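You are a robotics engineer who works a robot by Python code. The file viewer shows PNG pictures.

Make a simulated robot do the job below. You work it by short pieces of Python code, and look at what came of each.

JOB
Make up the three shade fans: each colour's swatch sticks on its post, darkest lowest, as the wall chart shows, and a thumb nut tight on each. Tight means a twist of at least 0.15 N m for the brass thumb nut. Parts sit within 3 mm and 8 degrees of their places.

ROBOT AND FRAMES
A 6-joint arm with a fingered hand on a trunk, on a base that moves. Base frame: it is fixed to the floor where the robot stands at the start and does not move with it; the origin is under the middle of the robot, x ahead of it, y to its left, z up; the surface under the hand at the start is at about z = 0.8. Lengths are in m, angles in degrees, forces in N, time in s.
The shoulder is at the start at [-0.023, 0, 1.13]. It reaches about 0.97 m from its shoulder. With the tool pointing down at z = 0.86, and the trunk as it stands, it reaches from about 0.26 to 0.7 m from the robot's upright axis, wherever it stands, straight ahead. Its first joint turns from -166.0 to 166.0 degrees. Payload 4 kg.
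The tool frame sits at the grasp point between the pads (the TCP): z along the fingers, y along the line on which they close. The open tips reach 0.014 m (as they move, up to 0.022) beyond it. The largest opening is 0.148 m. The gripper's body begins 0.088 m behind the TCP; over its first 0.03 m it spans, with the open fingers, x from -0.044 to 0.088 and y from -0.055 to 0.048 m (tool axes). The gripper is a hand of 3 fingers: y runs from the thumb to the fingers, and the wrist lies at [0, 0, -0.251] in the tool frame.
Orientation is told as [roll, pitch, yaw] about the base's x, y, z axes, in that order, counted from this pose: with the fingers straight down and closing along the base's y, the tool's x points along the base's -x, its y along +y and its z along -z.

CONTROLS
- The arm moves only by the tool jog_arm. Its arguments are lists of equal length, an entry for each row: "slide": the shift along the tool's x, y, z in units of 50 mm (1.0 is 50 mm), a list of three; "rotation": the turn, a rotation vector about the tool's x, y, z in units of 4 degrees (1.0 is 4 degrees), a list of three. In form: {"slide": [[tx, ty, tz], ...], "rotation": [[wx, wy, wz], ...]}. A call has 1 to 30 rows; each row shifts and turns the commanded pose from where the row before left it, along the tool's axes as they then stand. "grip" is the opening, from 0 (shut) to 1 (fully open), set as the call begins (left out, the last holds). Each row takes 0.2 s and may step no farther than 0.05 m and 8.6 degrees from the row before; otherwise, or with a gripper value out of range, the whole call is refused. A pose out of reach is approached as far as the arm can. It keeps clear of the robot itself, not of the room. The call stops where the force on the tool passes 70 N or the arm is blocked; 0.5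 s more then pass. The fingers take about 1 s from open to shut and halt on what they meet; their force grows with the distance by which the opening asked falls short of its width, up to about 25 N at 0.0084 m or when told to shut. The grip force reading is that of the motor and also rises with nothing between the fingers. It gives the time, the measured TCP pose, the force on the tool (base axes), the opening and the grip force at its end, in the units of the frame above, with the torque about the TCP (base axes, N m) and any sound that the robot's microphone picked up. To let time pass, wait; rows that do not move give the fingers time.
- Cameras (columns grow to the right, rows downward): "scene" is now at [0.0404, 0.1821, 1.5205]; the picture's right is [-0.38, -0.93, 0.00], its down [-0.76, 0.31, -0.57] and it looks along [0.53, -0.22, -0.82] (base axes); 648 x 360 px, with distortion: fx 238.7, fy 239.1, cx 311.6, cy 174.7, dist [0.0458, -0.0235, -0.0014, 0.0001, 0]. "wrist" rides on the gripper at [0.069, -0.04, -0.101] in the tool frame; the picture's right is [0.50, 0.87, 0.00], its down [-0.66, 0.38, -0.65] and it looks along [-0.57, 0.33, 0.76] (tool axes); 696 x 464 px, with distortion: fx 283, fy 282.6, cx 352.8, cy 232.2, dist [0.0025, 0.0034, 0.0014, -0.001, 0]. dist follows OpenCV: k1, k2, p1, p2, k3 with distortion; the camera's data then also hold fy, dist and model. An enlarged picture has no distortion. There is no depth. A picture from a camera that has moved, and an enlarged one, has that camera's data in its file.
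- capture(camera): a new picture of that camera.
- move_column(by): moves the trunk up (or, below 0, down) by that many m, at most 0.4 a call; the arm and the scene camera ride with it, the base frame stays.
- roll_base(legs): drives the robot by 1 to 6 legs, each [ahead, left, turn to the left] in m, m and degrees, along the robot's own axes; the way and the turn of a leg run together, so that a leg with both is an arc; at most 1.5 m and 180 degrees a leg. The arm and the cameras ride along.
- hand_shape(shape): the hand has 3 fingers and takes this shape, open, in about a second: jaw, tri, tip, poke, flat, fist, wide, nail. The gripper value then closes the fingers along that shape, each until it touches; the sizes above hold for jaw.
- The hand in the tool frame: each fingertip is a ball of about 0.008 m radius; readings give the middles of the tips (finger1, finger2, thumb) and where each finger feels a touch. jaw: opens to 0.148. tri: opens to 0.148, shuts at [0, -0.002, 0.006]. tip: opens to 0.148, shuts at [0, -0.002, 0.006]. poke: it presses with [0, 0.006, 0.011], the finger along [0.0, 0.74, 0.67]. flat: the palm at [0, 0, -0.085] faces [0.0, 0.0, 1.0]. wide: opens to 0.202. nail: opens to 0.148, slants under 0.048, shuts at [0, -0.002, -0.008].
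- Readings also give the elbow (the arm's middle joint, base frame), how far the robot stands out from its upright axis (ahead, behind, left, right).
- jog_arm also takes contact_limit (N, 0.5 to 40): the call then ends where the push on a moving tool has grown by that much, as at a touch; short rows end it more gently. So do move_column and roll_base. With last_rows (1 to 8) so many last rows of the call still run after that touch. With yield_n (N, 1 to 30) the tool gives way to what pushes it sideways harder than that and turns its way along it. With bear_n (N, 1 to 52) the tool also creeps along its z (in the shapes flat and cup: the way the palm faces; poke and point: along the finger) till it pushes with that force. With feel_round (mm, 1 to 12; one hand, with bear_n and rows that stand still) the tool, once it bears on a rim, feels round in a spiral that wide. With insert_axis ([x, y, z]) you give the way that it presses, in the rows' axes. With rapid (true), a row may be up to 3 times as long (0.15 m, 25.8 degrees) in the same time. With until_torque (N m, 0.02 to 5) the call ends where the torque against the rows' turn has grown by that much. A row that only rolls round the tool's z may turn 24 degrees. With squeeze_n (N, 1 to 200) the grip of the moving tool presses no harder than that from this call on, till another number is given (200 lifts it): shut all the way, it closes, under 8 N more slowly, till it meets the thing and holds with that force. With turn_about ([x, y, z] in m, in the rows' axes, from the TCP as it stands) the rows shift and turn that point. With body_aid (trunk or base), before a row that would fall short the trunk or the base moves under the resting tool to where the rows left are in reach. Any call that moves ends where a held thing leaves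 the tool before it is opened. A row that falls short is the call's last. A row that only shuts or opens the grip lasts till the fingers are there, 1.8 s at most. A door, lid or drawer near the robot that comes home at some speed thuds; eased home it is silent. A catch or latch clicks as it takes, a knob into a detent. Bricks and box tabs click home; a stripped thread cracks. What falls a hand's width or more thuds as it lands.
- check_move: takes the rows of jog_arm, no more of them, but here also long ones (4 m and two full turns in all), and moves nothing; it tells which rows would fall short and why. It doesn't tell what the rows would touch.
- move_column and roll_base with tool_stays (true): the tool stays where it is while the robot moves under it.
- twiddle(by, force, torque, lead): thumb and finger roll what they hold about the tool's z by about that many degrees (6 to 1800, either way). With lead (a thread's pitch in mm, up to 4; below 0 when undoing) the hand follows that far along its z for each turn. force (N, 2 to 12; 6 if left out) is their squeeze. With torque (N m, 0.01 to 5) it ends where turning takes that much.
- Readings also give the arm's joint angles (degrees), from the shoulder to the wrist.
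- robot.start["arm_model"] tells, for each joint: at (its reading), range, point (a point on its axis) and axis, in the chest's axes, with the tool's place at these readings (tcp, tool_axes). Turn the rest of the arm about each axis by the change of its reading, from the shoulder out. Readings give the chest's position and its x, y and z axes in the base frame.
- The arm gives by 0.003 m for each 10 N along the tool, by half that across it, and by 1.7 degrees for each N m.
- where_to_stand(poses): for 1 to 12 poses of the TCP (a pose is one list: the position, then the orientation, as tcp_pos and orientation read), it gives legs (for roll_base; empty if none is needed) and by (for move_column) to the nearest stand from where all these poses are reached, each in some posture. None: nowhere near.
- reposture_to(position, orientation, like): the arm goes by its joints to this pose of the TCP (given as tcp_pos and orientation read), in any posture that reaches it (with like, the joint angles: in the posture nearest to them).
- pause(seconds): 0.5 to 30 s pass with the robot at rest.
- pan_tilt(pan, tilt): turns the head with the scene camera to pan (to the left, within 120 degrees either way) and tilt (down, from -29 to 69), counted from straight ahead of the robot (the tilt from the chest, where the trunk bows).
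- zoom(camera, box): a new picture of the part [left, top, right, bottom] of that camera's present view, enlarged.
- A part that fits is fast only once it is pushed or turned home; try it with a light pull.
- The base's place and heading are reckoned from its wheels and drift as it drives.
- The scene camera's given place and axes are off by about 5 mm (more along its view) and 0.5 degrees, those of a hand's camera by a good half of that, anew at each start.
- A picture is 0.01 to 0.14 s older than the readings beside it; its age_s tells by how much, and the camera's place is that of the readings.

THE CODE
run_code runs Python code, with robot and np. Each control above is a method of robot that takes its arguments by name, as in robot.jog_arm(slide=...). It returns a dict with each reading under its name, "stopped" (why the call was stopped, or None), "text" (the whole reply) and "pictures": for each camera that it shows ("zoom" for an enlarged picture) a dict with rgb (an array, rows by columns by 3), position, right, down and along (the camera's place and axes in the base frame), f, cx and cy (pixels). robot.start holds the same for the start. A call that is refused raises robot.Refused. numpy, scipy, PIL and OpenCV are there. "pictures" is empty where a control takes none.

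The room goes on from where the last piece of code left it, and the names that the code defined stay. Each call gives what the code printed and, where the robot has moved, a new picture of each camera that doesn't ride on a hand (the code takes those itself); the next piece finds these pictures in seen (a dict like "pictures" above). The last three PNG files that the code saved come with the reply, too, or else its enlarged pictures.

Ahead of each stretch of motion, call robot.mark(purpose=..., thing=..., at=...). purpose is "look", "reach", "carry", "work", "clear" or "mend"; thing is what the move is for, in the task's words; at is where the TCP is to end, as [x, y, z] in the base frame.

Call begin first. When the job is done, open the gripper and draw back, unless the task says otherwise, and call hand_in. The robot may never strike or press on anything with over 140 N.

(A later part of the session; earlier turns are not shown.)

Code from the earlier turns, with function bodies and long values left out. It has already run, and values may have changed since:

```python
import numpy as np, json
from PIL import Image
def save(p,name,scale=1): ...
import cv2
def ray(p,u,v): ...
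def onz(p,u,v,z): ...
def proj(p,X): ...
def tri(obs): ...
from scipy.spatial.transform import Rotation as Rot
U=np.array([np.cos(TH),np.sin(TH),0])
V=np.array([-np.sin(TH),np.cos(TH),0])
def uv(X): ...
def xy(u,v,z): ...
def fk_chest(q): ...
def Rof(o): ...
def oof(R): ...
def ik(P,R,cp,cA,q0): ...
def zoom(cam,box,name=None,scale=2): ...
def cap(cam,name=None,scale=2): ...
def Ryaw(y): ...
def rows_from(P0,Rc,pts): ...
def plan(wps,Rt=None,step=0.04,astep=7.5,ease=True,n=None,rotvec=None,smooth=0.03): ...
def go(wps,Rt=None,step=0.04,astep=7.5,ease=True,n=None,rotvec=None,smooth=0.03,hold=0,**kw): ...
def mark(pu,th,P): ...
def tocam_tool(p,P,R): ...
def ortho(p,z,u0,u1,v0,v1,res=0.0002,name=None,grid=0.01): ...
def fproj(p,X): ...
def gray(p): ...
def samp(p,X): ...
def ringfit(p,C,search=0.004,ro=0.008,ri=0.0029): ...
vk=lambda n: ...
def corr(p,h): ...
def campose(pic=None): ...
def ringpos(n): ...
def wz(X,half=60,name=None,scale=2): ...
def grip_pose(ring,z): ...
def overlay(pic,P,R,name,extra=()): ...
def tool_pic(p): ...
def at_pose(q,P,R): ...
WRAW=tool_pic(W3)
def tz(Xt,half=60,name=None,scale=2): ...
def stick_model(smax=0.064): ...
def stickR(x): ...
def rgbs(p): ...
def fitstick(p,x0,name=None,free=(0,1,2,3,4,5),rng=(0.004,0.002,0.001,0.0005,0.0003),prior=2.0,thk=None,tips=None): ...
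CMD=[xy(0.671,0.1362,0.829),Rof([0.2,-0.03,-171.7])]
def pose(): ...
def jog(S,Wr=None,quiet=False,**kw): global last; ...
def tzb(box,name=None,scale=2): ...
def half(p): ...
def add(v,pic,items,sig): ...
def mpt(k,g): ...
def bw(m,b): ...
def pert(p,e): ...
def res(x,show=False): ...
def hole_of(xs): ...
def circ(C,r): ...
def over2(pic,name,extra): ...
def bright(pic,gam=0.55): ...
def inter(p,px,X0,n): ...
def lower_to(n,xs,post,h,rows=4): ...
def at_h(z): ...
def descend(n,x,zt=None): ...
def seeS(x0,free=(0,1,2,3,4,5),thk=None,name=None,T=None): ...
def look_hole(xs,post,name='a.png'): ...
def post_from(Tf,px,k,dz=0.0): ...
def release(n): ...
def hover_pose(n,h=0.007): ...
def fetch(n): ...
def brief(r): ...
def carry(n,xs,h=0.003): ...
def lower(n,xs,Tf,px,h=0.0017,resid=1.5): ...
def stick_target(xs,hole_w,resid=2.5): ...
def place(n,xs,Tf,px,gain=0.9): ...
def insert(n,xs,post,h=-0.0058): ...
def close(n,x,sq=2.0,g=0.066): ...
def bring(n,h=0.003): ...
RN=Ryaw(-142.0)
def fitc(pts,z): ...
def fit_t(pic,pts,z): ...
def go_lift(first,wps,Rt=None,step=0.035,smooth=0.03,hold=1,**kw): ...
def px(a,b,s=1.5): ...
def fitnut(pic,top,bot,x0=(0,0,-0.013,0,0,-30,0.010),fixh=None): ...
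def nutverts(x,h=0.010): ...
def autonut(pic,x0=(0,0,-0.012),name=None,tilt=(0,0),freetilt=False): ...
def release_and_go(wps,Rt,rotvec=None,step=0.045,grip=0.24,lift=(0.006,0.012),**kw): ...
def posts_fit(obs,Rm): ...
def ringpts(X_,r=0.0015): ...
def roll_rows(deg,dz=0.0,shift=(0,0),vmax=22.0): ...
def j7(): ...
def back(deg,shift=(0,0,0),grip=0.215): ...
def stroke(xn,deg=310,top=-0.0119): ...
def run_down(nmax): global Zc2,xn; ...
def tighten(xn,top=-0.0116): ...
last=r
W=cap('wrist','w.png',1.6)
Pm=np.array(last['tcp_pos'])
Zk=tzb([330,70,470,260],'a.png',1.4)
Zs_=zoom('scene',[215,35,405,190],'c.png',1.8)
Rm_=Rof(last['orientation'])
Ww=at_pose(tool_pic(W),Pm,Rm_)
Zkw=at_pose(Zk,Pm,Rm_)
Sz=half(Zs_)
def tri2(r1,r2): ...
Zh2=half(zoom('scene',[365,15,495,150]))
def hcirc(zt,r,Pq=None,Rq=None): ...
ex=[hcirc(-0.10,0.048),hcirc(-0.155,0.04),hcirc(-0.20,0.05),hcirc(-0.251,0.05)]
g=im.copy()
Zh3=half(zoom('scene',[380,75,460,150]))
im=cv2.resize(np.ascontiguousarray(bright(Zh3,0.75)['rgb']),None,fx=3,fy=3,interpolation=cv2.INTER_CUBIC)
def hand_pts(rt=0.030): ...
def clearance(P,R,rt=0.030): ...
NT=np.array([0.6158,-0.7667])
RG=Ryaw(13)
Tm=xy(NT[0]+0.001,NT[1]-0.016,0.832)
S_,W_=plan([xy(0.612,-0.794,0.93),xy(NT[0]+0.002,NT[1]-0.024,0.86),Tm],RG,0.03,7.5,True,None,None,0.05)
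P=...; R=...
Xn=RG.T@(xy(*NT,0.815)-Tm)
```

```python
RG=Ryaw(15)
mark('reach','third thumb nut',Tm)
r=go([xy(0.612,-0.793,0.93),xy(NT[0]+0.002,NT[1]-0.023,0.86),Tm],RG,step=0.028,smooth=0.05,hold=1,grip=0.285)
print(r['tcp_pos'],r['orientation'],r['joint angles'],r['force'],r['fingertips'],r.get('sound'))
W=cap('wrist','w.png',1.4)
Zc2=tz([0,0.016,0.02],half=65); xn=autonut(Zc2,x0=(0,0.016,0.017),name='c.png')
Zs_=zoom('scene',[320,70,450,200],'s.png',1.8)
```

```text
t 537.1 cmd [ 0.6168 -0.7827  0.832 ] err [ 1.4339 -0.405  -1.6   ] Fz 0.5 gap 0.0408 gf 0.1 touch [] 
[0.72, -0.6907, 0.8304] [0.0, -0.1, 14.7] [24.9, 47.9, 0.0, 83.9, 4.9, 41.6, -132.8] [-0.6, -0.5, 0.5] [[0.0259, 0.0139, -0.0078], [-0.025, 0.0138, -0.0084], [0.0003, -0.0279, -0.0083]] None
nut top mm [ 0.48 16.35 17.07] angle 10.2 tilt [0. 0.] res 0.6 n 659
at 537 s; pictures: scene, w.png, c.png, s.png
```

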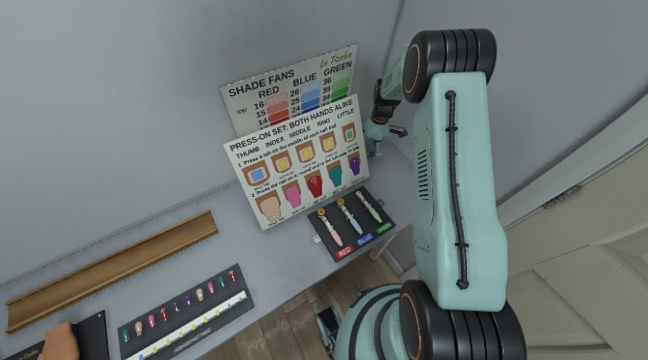

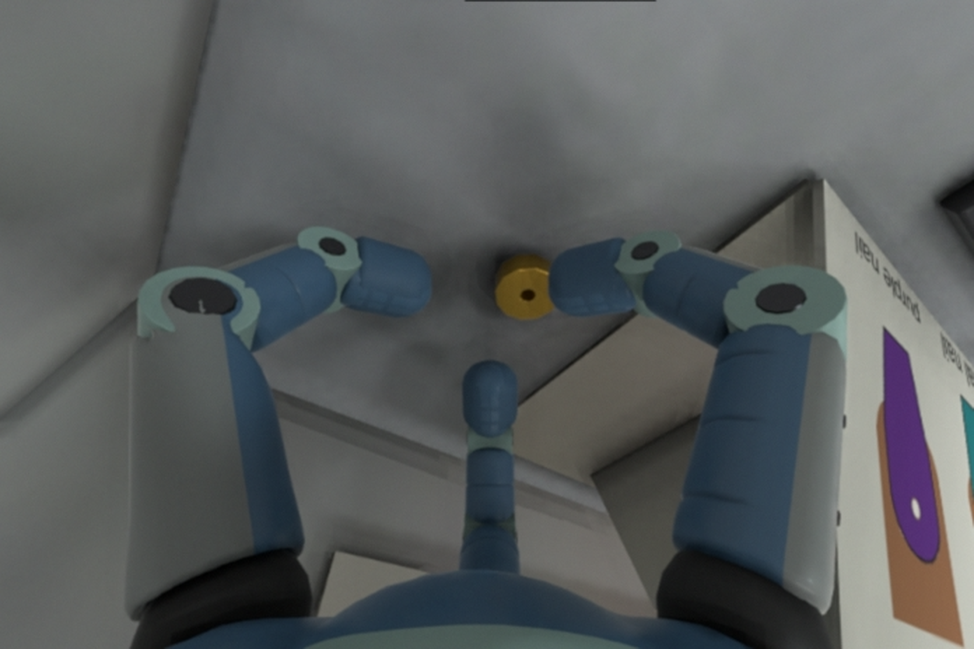

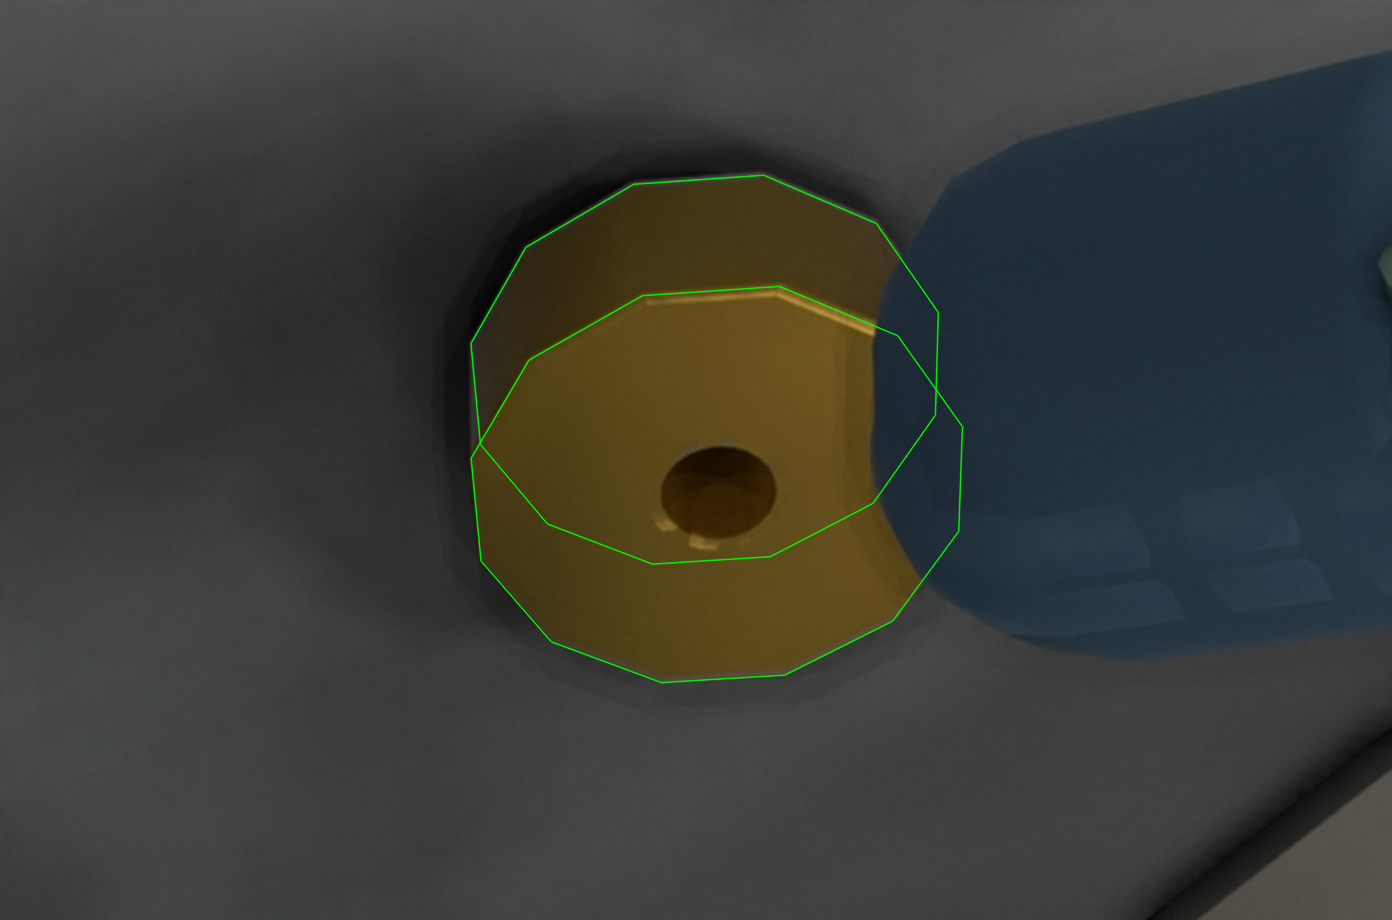

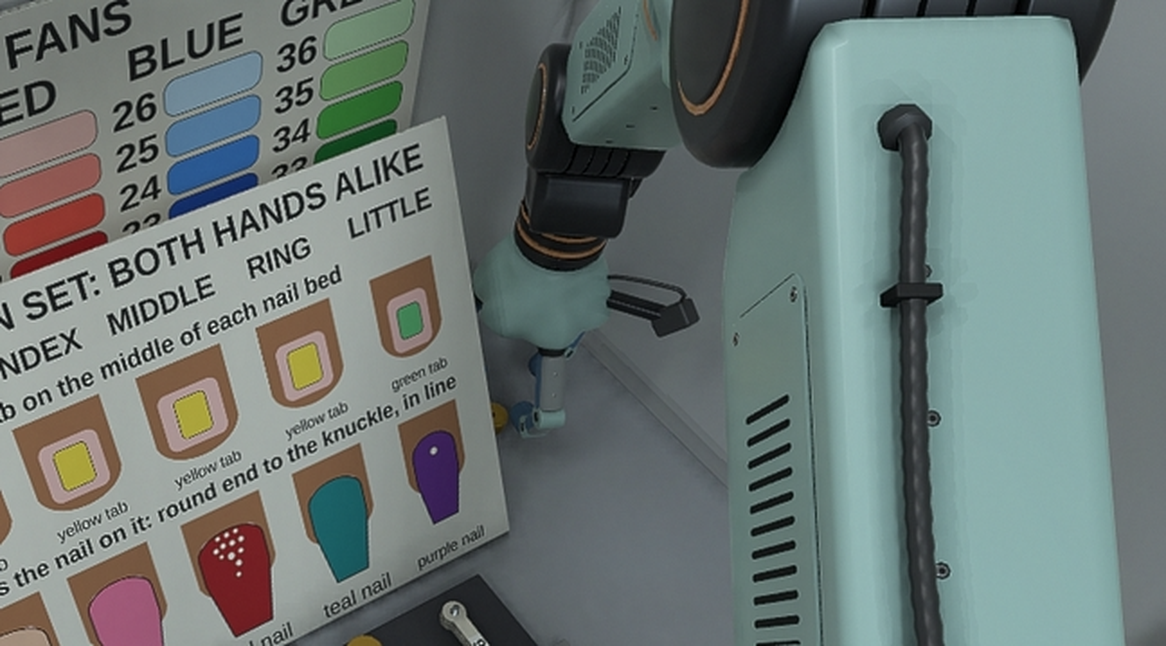

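```python
P,R=pose()
d=np.array([0.0008,0.0143,0.0283]); T=P+R@d
mark('reach','third thumb nut',T)
S_,W_=rows_from(P,R,[(P+R@(d*np.array([a,a,b])),R) for a,b in ((0.1,0.12),(0.27,0.3),(0.44,0.47),(0.6,0.64),(0.76,0.8),(0.9,0.92),(1,1),(1,1))])
r=jog(S_,W_,contact_limit=3.0)
print(r['tcp_pos'],r['orientation'],r['force'],r.get('sound'))
Zc2=tzb([285,175,415,262]); xn=autonut(Zc2,name='c.png')
Zs_=zoom('scene',[320,70,450,200],'s.png',1.8)
```

```text
t 538.9 cmd [ 0.6142 -0.7686  0.8037] err [ 0.5598 -0.6932 -0.5   ] Fz 1.2 gap 0.0408 gf 0.1 touch [] 
[0.7147, -0.6775, 0.8032] [0.0, -0.1, 14.7] [0.5, -0.3, 1.2] None
nut top mm [ -1.34   2.99 -10.58] angle 9.7 tilt [0. 0.] res 0.92 n 857
at 539 s; pictures: scene, c.png, s.png
```

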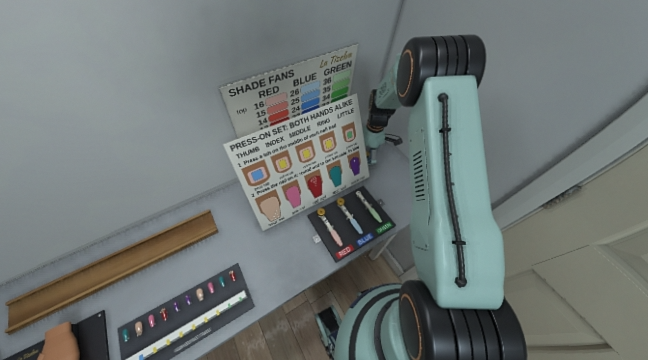

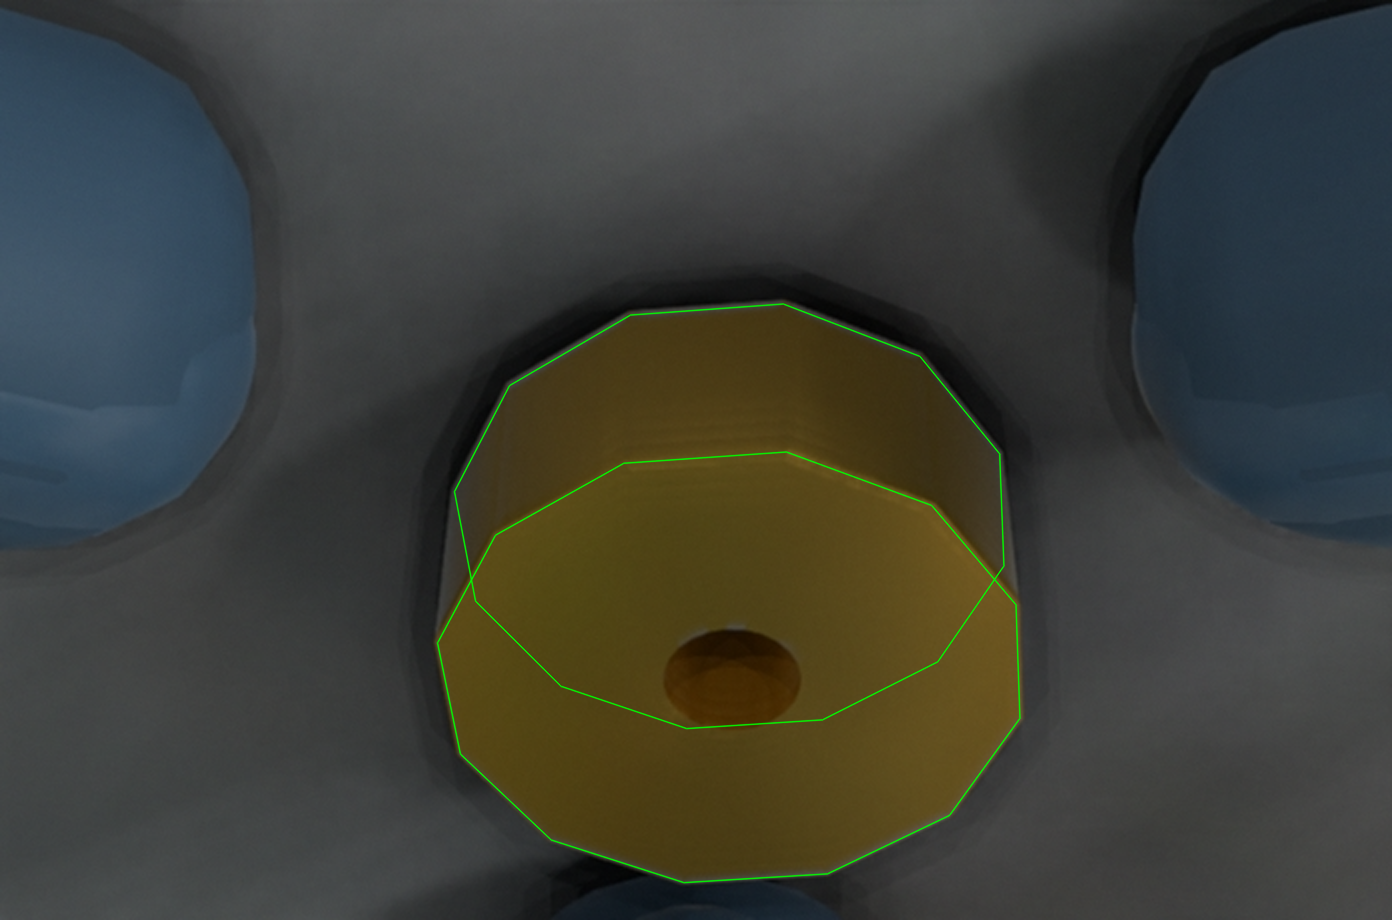

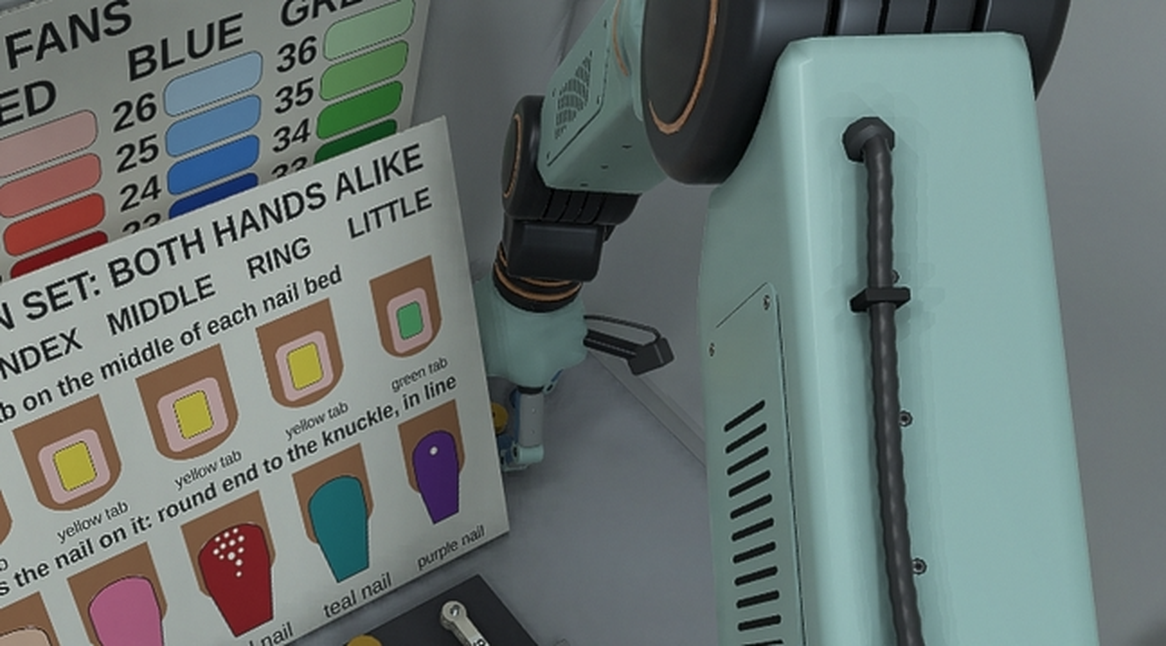

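```python
P,R=pose()
mark('reach','third thumb nut',P+R@np.array([-0.0008,0.0015,0.0008]))
r=jog([[-0.016,0.03,0.016]]+[[0,0,0]]*4,grip=0.0,squeeze_n=8)
print({k:r.get(k) for k in ('mean force','gripper_force','touch','finger_gap','sound')})
Zc2=tzb([285,175,415,262]); xn=autonut(Zc2,name='c.png')
P,R=pose(); u0=uv(P)
PG=np.array([0.483,-0.6364,0.8315])
T=xy(PG[0],PG[1],0.856)
wps=[xy(u0[0]-0.004,u0[1]-0.022,0.822),xy(0.56,-0.793,0.86),xy(0.485,-0.775,0.875),xy(0.474,-0.66,0.878),T]
Pl=P+np.array([0,0,0.003])-V*0.002; Pl2=P+np.array([0,0,0.009])-V*0.008
S1_,W1_=rows_from(P,R,[(Pl,R),(Pl2,R)])
CMD[0]=Pl2; S2_,W2_=plan(wps,RG,0.026,7.5,True,None,None,0.04); CMD[0]=P
S_,W_=S1_+S2_+[[0,0,0]],W1_+W2_+[[0,0,0]]
Pq,Rq=P,R
for s_,w_ in zip(S_,W_):
    Pq=Pq+Rq@(np.array(s_)*0.05); print(np.round(uv(Pq),3),clearance(Pq,Rq,0.021))
print(robot.check_move(slide=S_,rotation=W_)['text'][:100])
```

```text
t 540.4 cmd [ 0.6148 -0.767   0.8029] err [ 0.4134 -1.1332 -1.9   ] Fz 0.04 gap 0.0218 gf 8.3 touch [True, True, True] 
{'mean force': [0.15, 0.42, 0.04], 'gripper_force': 8.3, 'touch': [[0.0123, 0.0036, -0.0079], [-0.0089, 0.0032, -0.0092], [0.0001, -0.013, -0.0088]], 'finger_gap': 0.0218, 'sound': None}
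nut top mm [  1.11  -1.   -11.63] angle 10.3 tilt [0. 0.] res 2.15 n 866
[ 0.615 -0.769  0.806] (np.float64(9.9), [0.016, 0.045, -0.11], np.float64(55.7))
[ 0.615 -0.775  0.812] (np.float64(13.8), [0.008, 0.047, -0.11], np.float64(49.7))
[ 0.613 -0.781  0.816] (np.float64(18.3), [0.008, 0.047, -0.11], np.float64(44.0))
[ 0.603 -0.788  0.827] (np.float64(22.7), [0.0, 0.049, -0.1], np.float64(36.7))
[ 0.584 -0.791  0.842] (np.float64(28.4), [-0.017, 0.046, -0.1], np.float64(33.6))
[ 0.563 -0.791  0.854] (np.float64(32.6), [-0.048, 0.028, -0.057], np.float64(33.9))
[ 0.54  -0.788  0.863] (np.float64(23.5), [-0.052, 0.03, -0.047], np.float64(37.0))
[ 0.517 -0.782  0.869] (np.float64(25.4), [-0.052, 0.03, -0.047], np.float64(42.4))
[ 0.498 -0.769  0.873] (np.float64(32.6), [-0.052, 0.03, -0.047], np.float64(55.9))
[ 0.486 -0.748  0.875] (np.float64(39.7), [-0.037, 0.021, -0.02], np.float64(76.9))
[ 0.48  -0.724  0.876] (np.float64(44.8), [-0.037, 0.021, -0.02], np.float64(100.6))
[ 0.478 -0.7    0.877] (np.float64(47.3), [-0.037, 0.021, -0.02], np.float64(124.8))
[ 0.476 -0.676  0.876] (np.float64(48.4), [-0.037, 0.021, -0.02], np.float64(149.1))
[ 0.477 -0.652  0.87 ] (np.float64(44.2), [-0.037, 0.021, -0.02], np.float64(172.4))
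[ 0.481 -0.641  0.86 ] (np.float64(35.8), [-0.037, 0.021, -0.02], np.float64(184.0))
[ 0.483 -0.636  0.856] (np.float64(32.4), [-0.037, 0.021, -0.02], np.float64(188.3))
[ 0.483 -0.636  0.856] (np.float64(32.4), [-0.037, 0.021, -0.02], np.float64(188.3))
every row is in reach
fingertips at the last pose, as now bent (base frame): [[0.548, -0.56, 0.864],
at 540 s; pictures: scene, c.png
```

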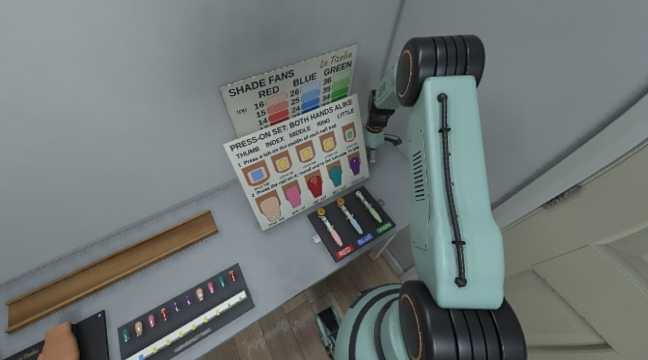

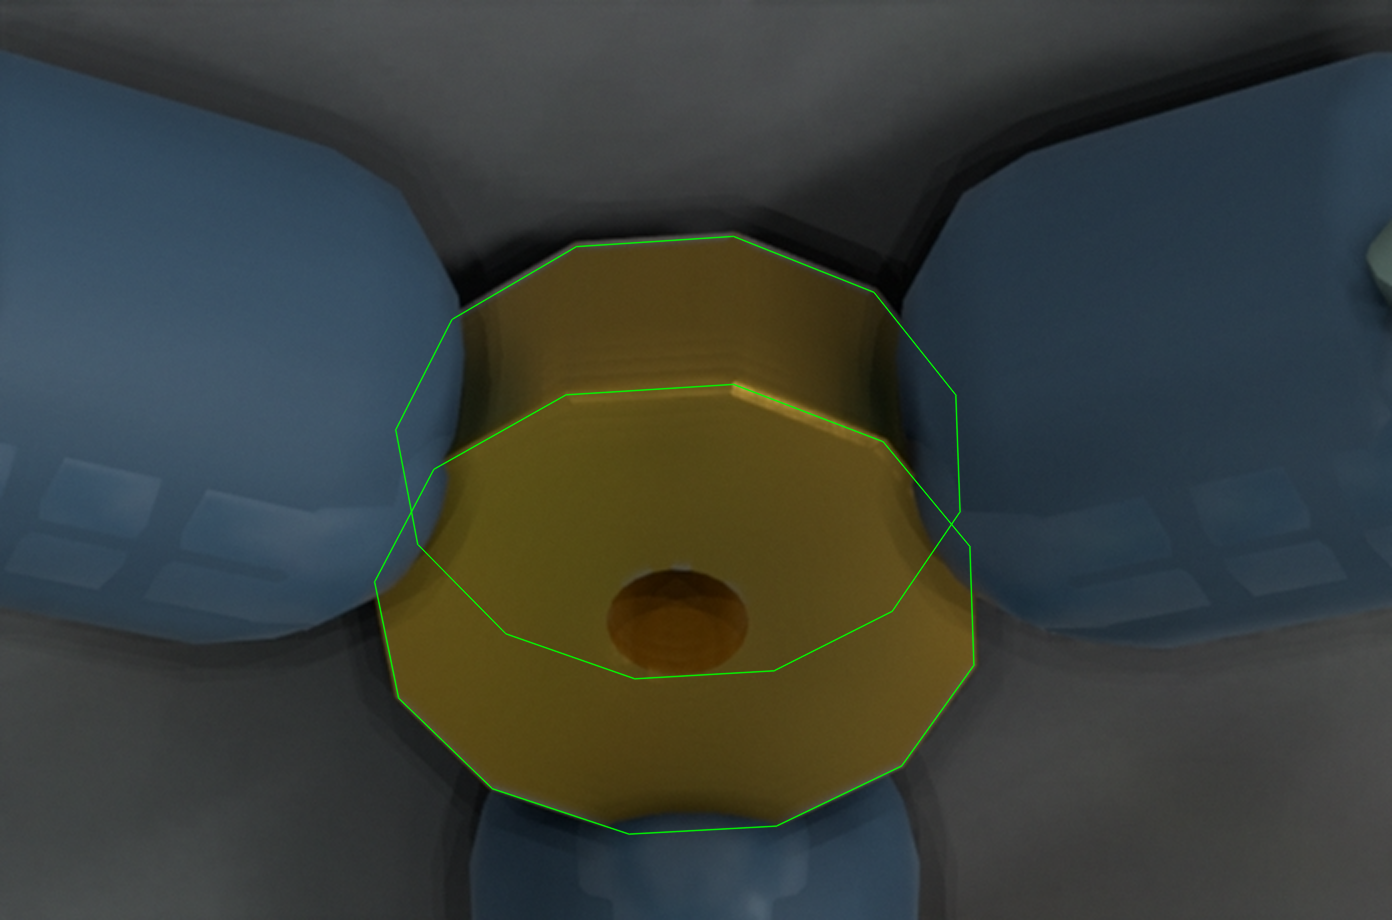

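```python
mark('carry','third thumb nut',T)
r=jog(S_,W_)
print(r['tcp_pos'],r['orientation'],r['joint angles'],r.get('sound'))
W=cap('wrist','w.png',1.3)
Zn2=tzb([305,190,395,260],'c.png',1.5); xn=autonut(Zn2)
Za=tzb([300,135,400,202],'a.png',1.5)
```

```text
t 544.2 cmd [ 0.483  -0.6364  0.856 ] err [ 0.0243  0.0718 -1.1   ] Fz -0.5 gap 0.0214 gf 7.5 touch [True, True, True] 
[0.5659, -0.5639, 0.8549] [0.0, -0.1, 14.7] [17.5, 27.3, 0.0, 125.7, 6.8, 20.1, -128.2] None
nut top mm [  1.15  -1.5  -12.79] angle 12.0 tilt [0. 0.] res 1.56 n 984
at 544 s; pictures: scene, w.png, c.png, a.png
```

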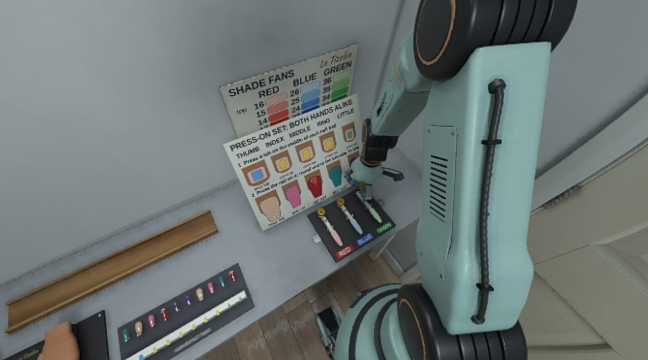

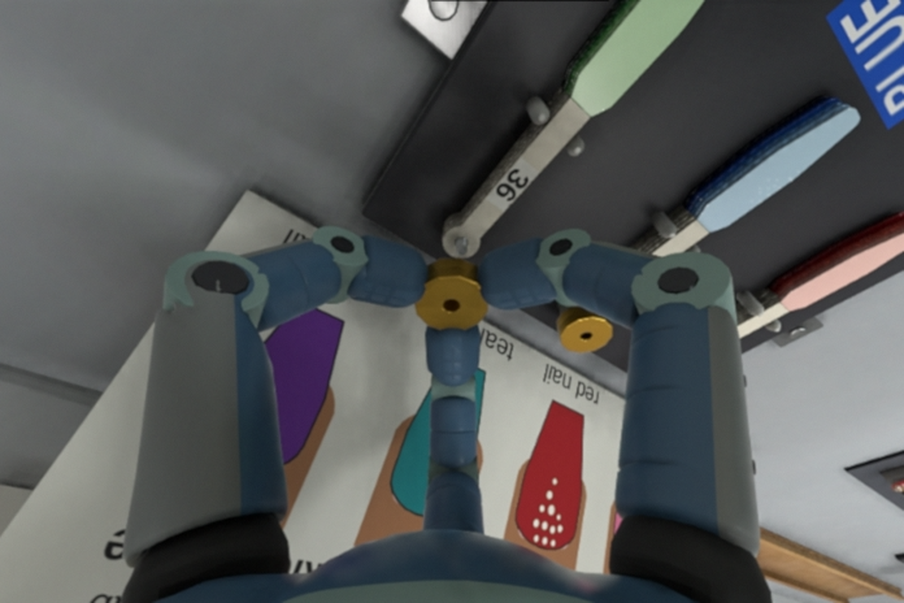

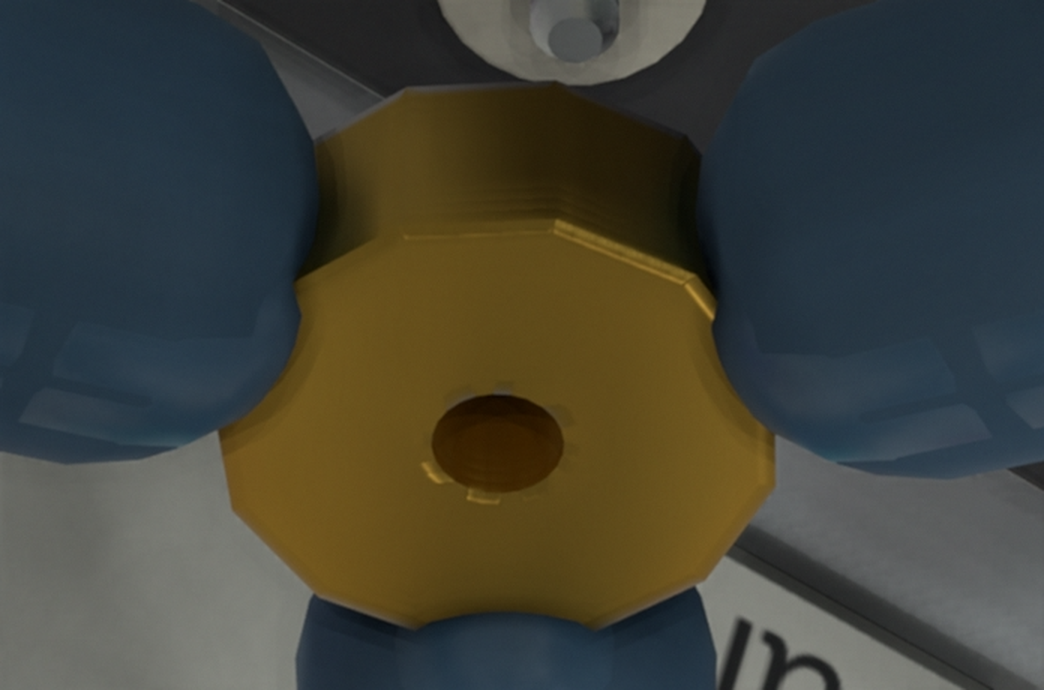

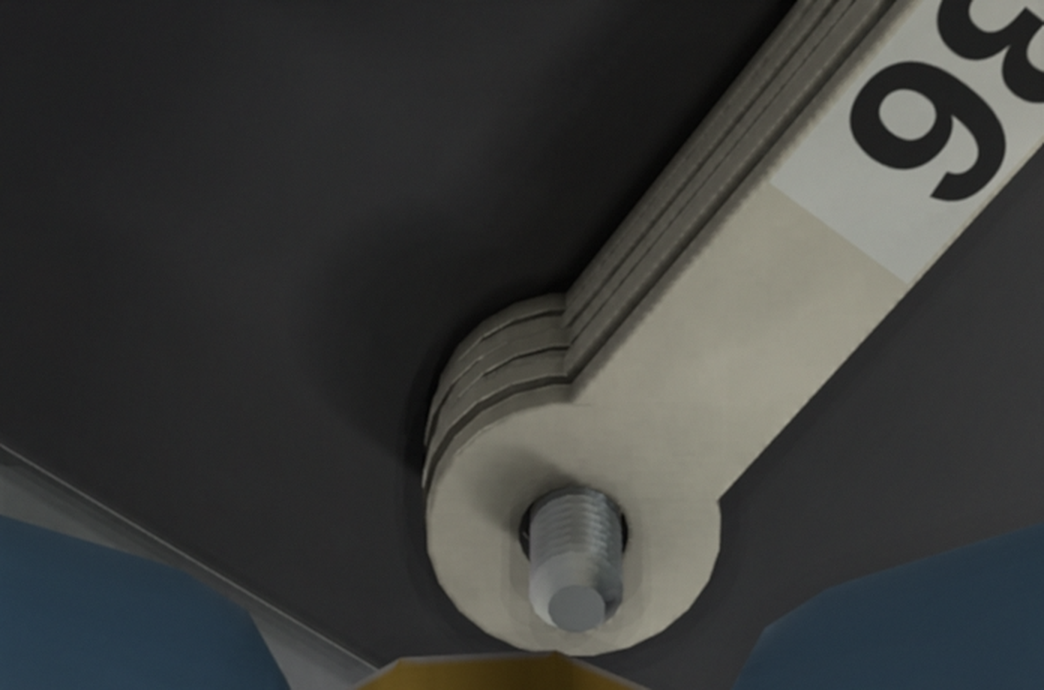

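```python
Rm_=Rof(last['orientation']); du_=Rm_.T@(-U); ang=np.degrees(np.arctan2(du_[1],du_[0])); print(ang)
Zst=tzb([320,10,560,215])
c0=onz(Za,*px(573,533),0.031)
xs,n_,T_=seeS([c0[0],c0[1],0.031,ang,0,0],thk=0.0,name='a.png',T=Zst); print(xs*np.array([1e3]*3+[1]*3),n_)
Zb3=tzb([410,225,490,278],'b.png',1.5)
tp=[(0,px(555,219)),(-1,px(404,234)),(1,px(696,276)),(3,px(775,485)),(4,px(706,580)),(-4,px(232,510)),(-5,px(314,595))]
bt=[(0,px(554,80)),(-1,px(408,87)),(1,px(688,134))]
x,e,Bc=fitnut(Zn2,tp,bt,x0=(0,0,-0.012,0,0,-18,0.01)); print(x*np.array([1e3]*3+[1]*3+[1e3]),e,Bc*1000)
x,e,Bc=fitnut(Zn2,tp,bt,x0=(0,0,-0.012,0,0,-18,0.01),fixh=0.01); print(x*np.array([1e3]*3+[1]*3+[1e3]),e,Bc*1000)
```

```text
6.800010260023009
[ 0.1341  3.1986 30.9609 -4.3007 -1.7577  0.4857] 41
[  1.5231  -1.5661 -13.1014   0.9259   0.1846 -18.1517   9.9649] 3.111918973405892 [ 1.5552 -1.7272 -3.1379]
[  1.4808  -1.5424 -13.0512   0.8963   0.1403 -18.1499  10.    ] 3.092403136192928 [ 1.5053 -1.6988 -3.0525]
at 544 s; pictures: a.png, b.png
```

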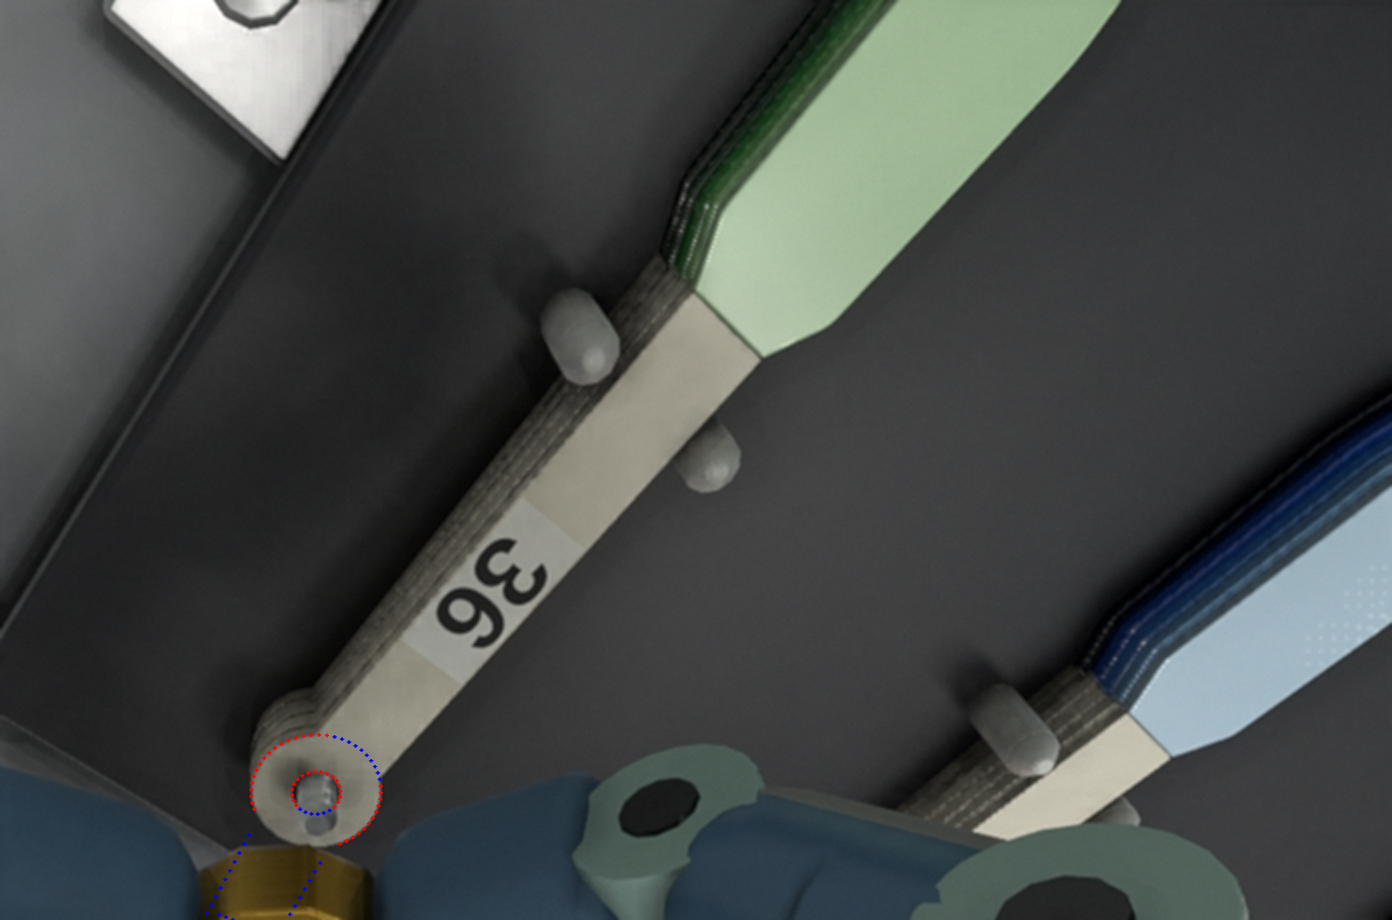

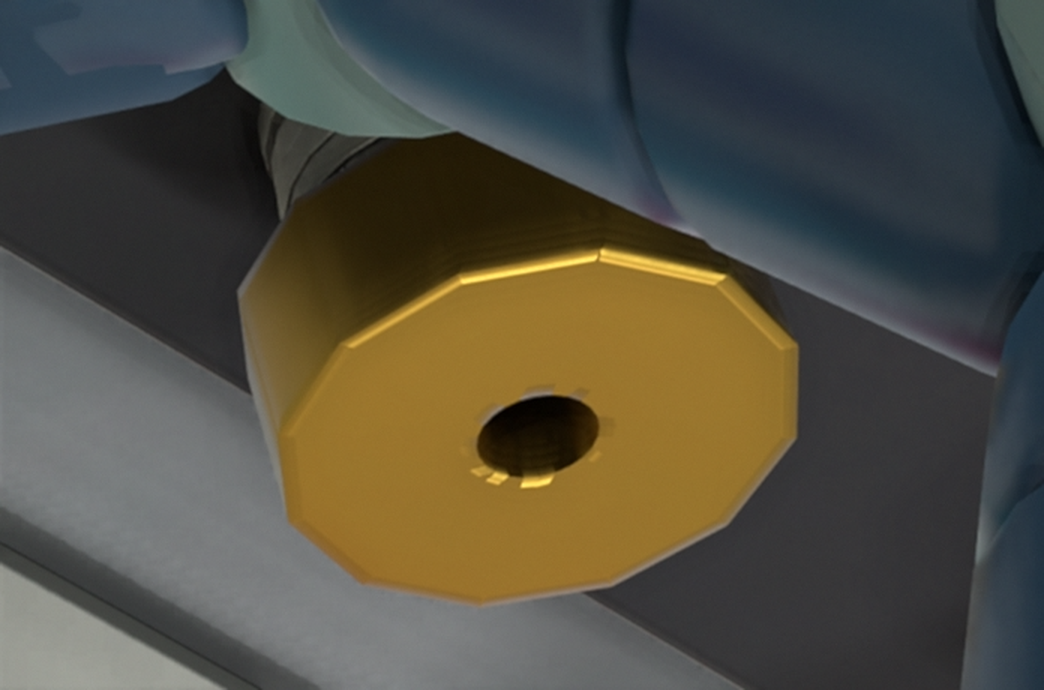

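```python
xs,n_,T_=seeS([c0[0],c0[1],0.031,ang+180,0,0],thk=0.0,name='a.png',T=Zst); print(xs*np.array([1e3]*3+[1]*3),n_)
for zt in (0.022,0.023,0.024,0.025):
    A=onz(Za,*px(576,608),zt); B=onz(Zb3,*px(538,435),zt-0.0059); dv=uv(Rm_@(B-A))
    print(zt,A*1000,'to blue nut',dv*1000)
tpb=[(k,px(*p_)) for k,p_ in enumerate([(598,247),(728,272),(799,344),(798,438),(728,525),(611,587),(480,606),(362,584),(288,520),(278,433),(340,342),(459,272)])]
xb,e,_=fitnut(Zb3,tpb,[(9,px(237,293)),(10,px(297,203))],x0=(B[0],B[1],B[2],0,0,-20,0.01),fixh=0.01); print(xb*np.array([1e3]*3+[1]*3+[1e3]),e)
```

```text
[ -0.2308   3.4046  31.6026 186.2925   0.9174   0.3186] 112
0.022 [ 1.2106  2.6329 22.    ] to blue nut [-1.2575 72.3264  5.9128]
0.023 [ 0.644   2.9722 23.    ] to blue nut [-1.2421 72.9537  5.9129]
0.024 [ 0.0774  3.3116 24.    ] to blue nut [-1.2267 73.581   5.9131]
0.025 [-0.4892  3.6509 25.    ] to blue nut [-1.2113 74.2083  5.9132]
[ -8.2658  77.7175  19.3244  -0.2866  -0.3629 -29.8568  10.    ] 3.0040508019085053
at 544 s; pictures: a.png
```

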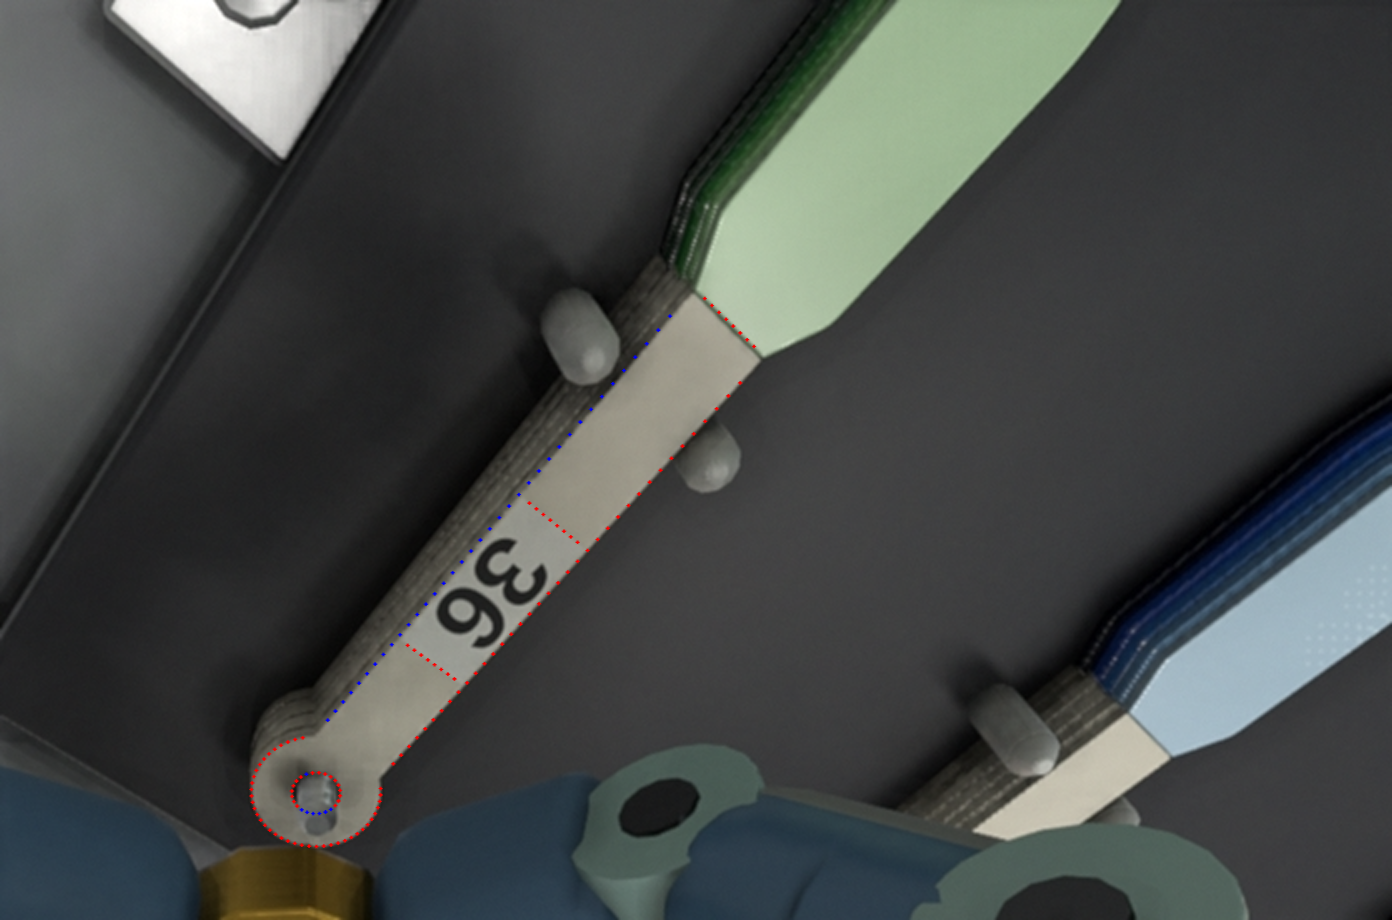

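```python
A=onz(Za,*px(576,608),0.0248); NB=np.array([0.00151,-0.00175,-0.00005])
P,R=pose()
d=A-NB-np.array([0,0,0.002]); print(d*1000)
T=P+R@d
mark('carry','third thumb nut',T)
S_,W_=rows_from(P,R,[(P+R@np.array([d[0]*0.55,d[1]*0.55,0.003]),R),(P+R@np.array([d[0],d[1],0.011]),R),(P+R@np.array([d[0],d[1],0.019]),R),(T,R),(T,R),(T,R)])
r=jog(S_,W_)
print(r['tcp_pos'],r['orientation'])
xs_p=xs.copy(); xs_p[:3]-=d
Zst=tzb([320,20,580,240])
xs2,n_,T_=seeS(xs_p,free=(0,1,2,3),thk=0.0,name='a.png',T=Zst); print('stick off prediction',(xs2-xs_p)*np.array([1e3]*3+[1]*3),n_)
xb_p=xb[:3]-d
Zb4=tz(xb_p,half=50); V_=nutverts(np.r_[xb_p,xb[5],xb[3],xb[4]]); over2(Zb4,'b.png',[V_[list(range(12))+[0]]])
Zn2=tzb([285,175,415,262]); xn=autonut(Zn2,name='c.png')
```

```text
[-1.8859  5.333  22.85  ]
t 545.5 cmd [ 0.4842 -0.6309  0.8331] err [-1.2766 -0.999  -1.55  ] Fz -0.4 gap 0.0214 gf 7.9 touch [True, True, True] 
[0.5652, -0.5595, 0.8316] [0.1, -0.1, 14.7]
stick off prediction [-1.006   0.6436  0.2156 -0.0027  0.      0.    ] 54
nut top mm [  1.24  -1.43 -12.67] angle 10.3 tilt [0. 0.] res 1.46 n 782
at 546 s; pictures: scene, a.png, b.png, c.png
```

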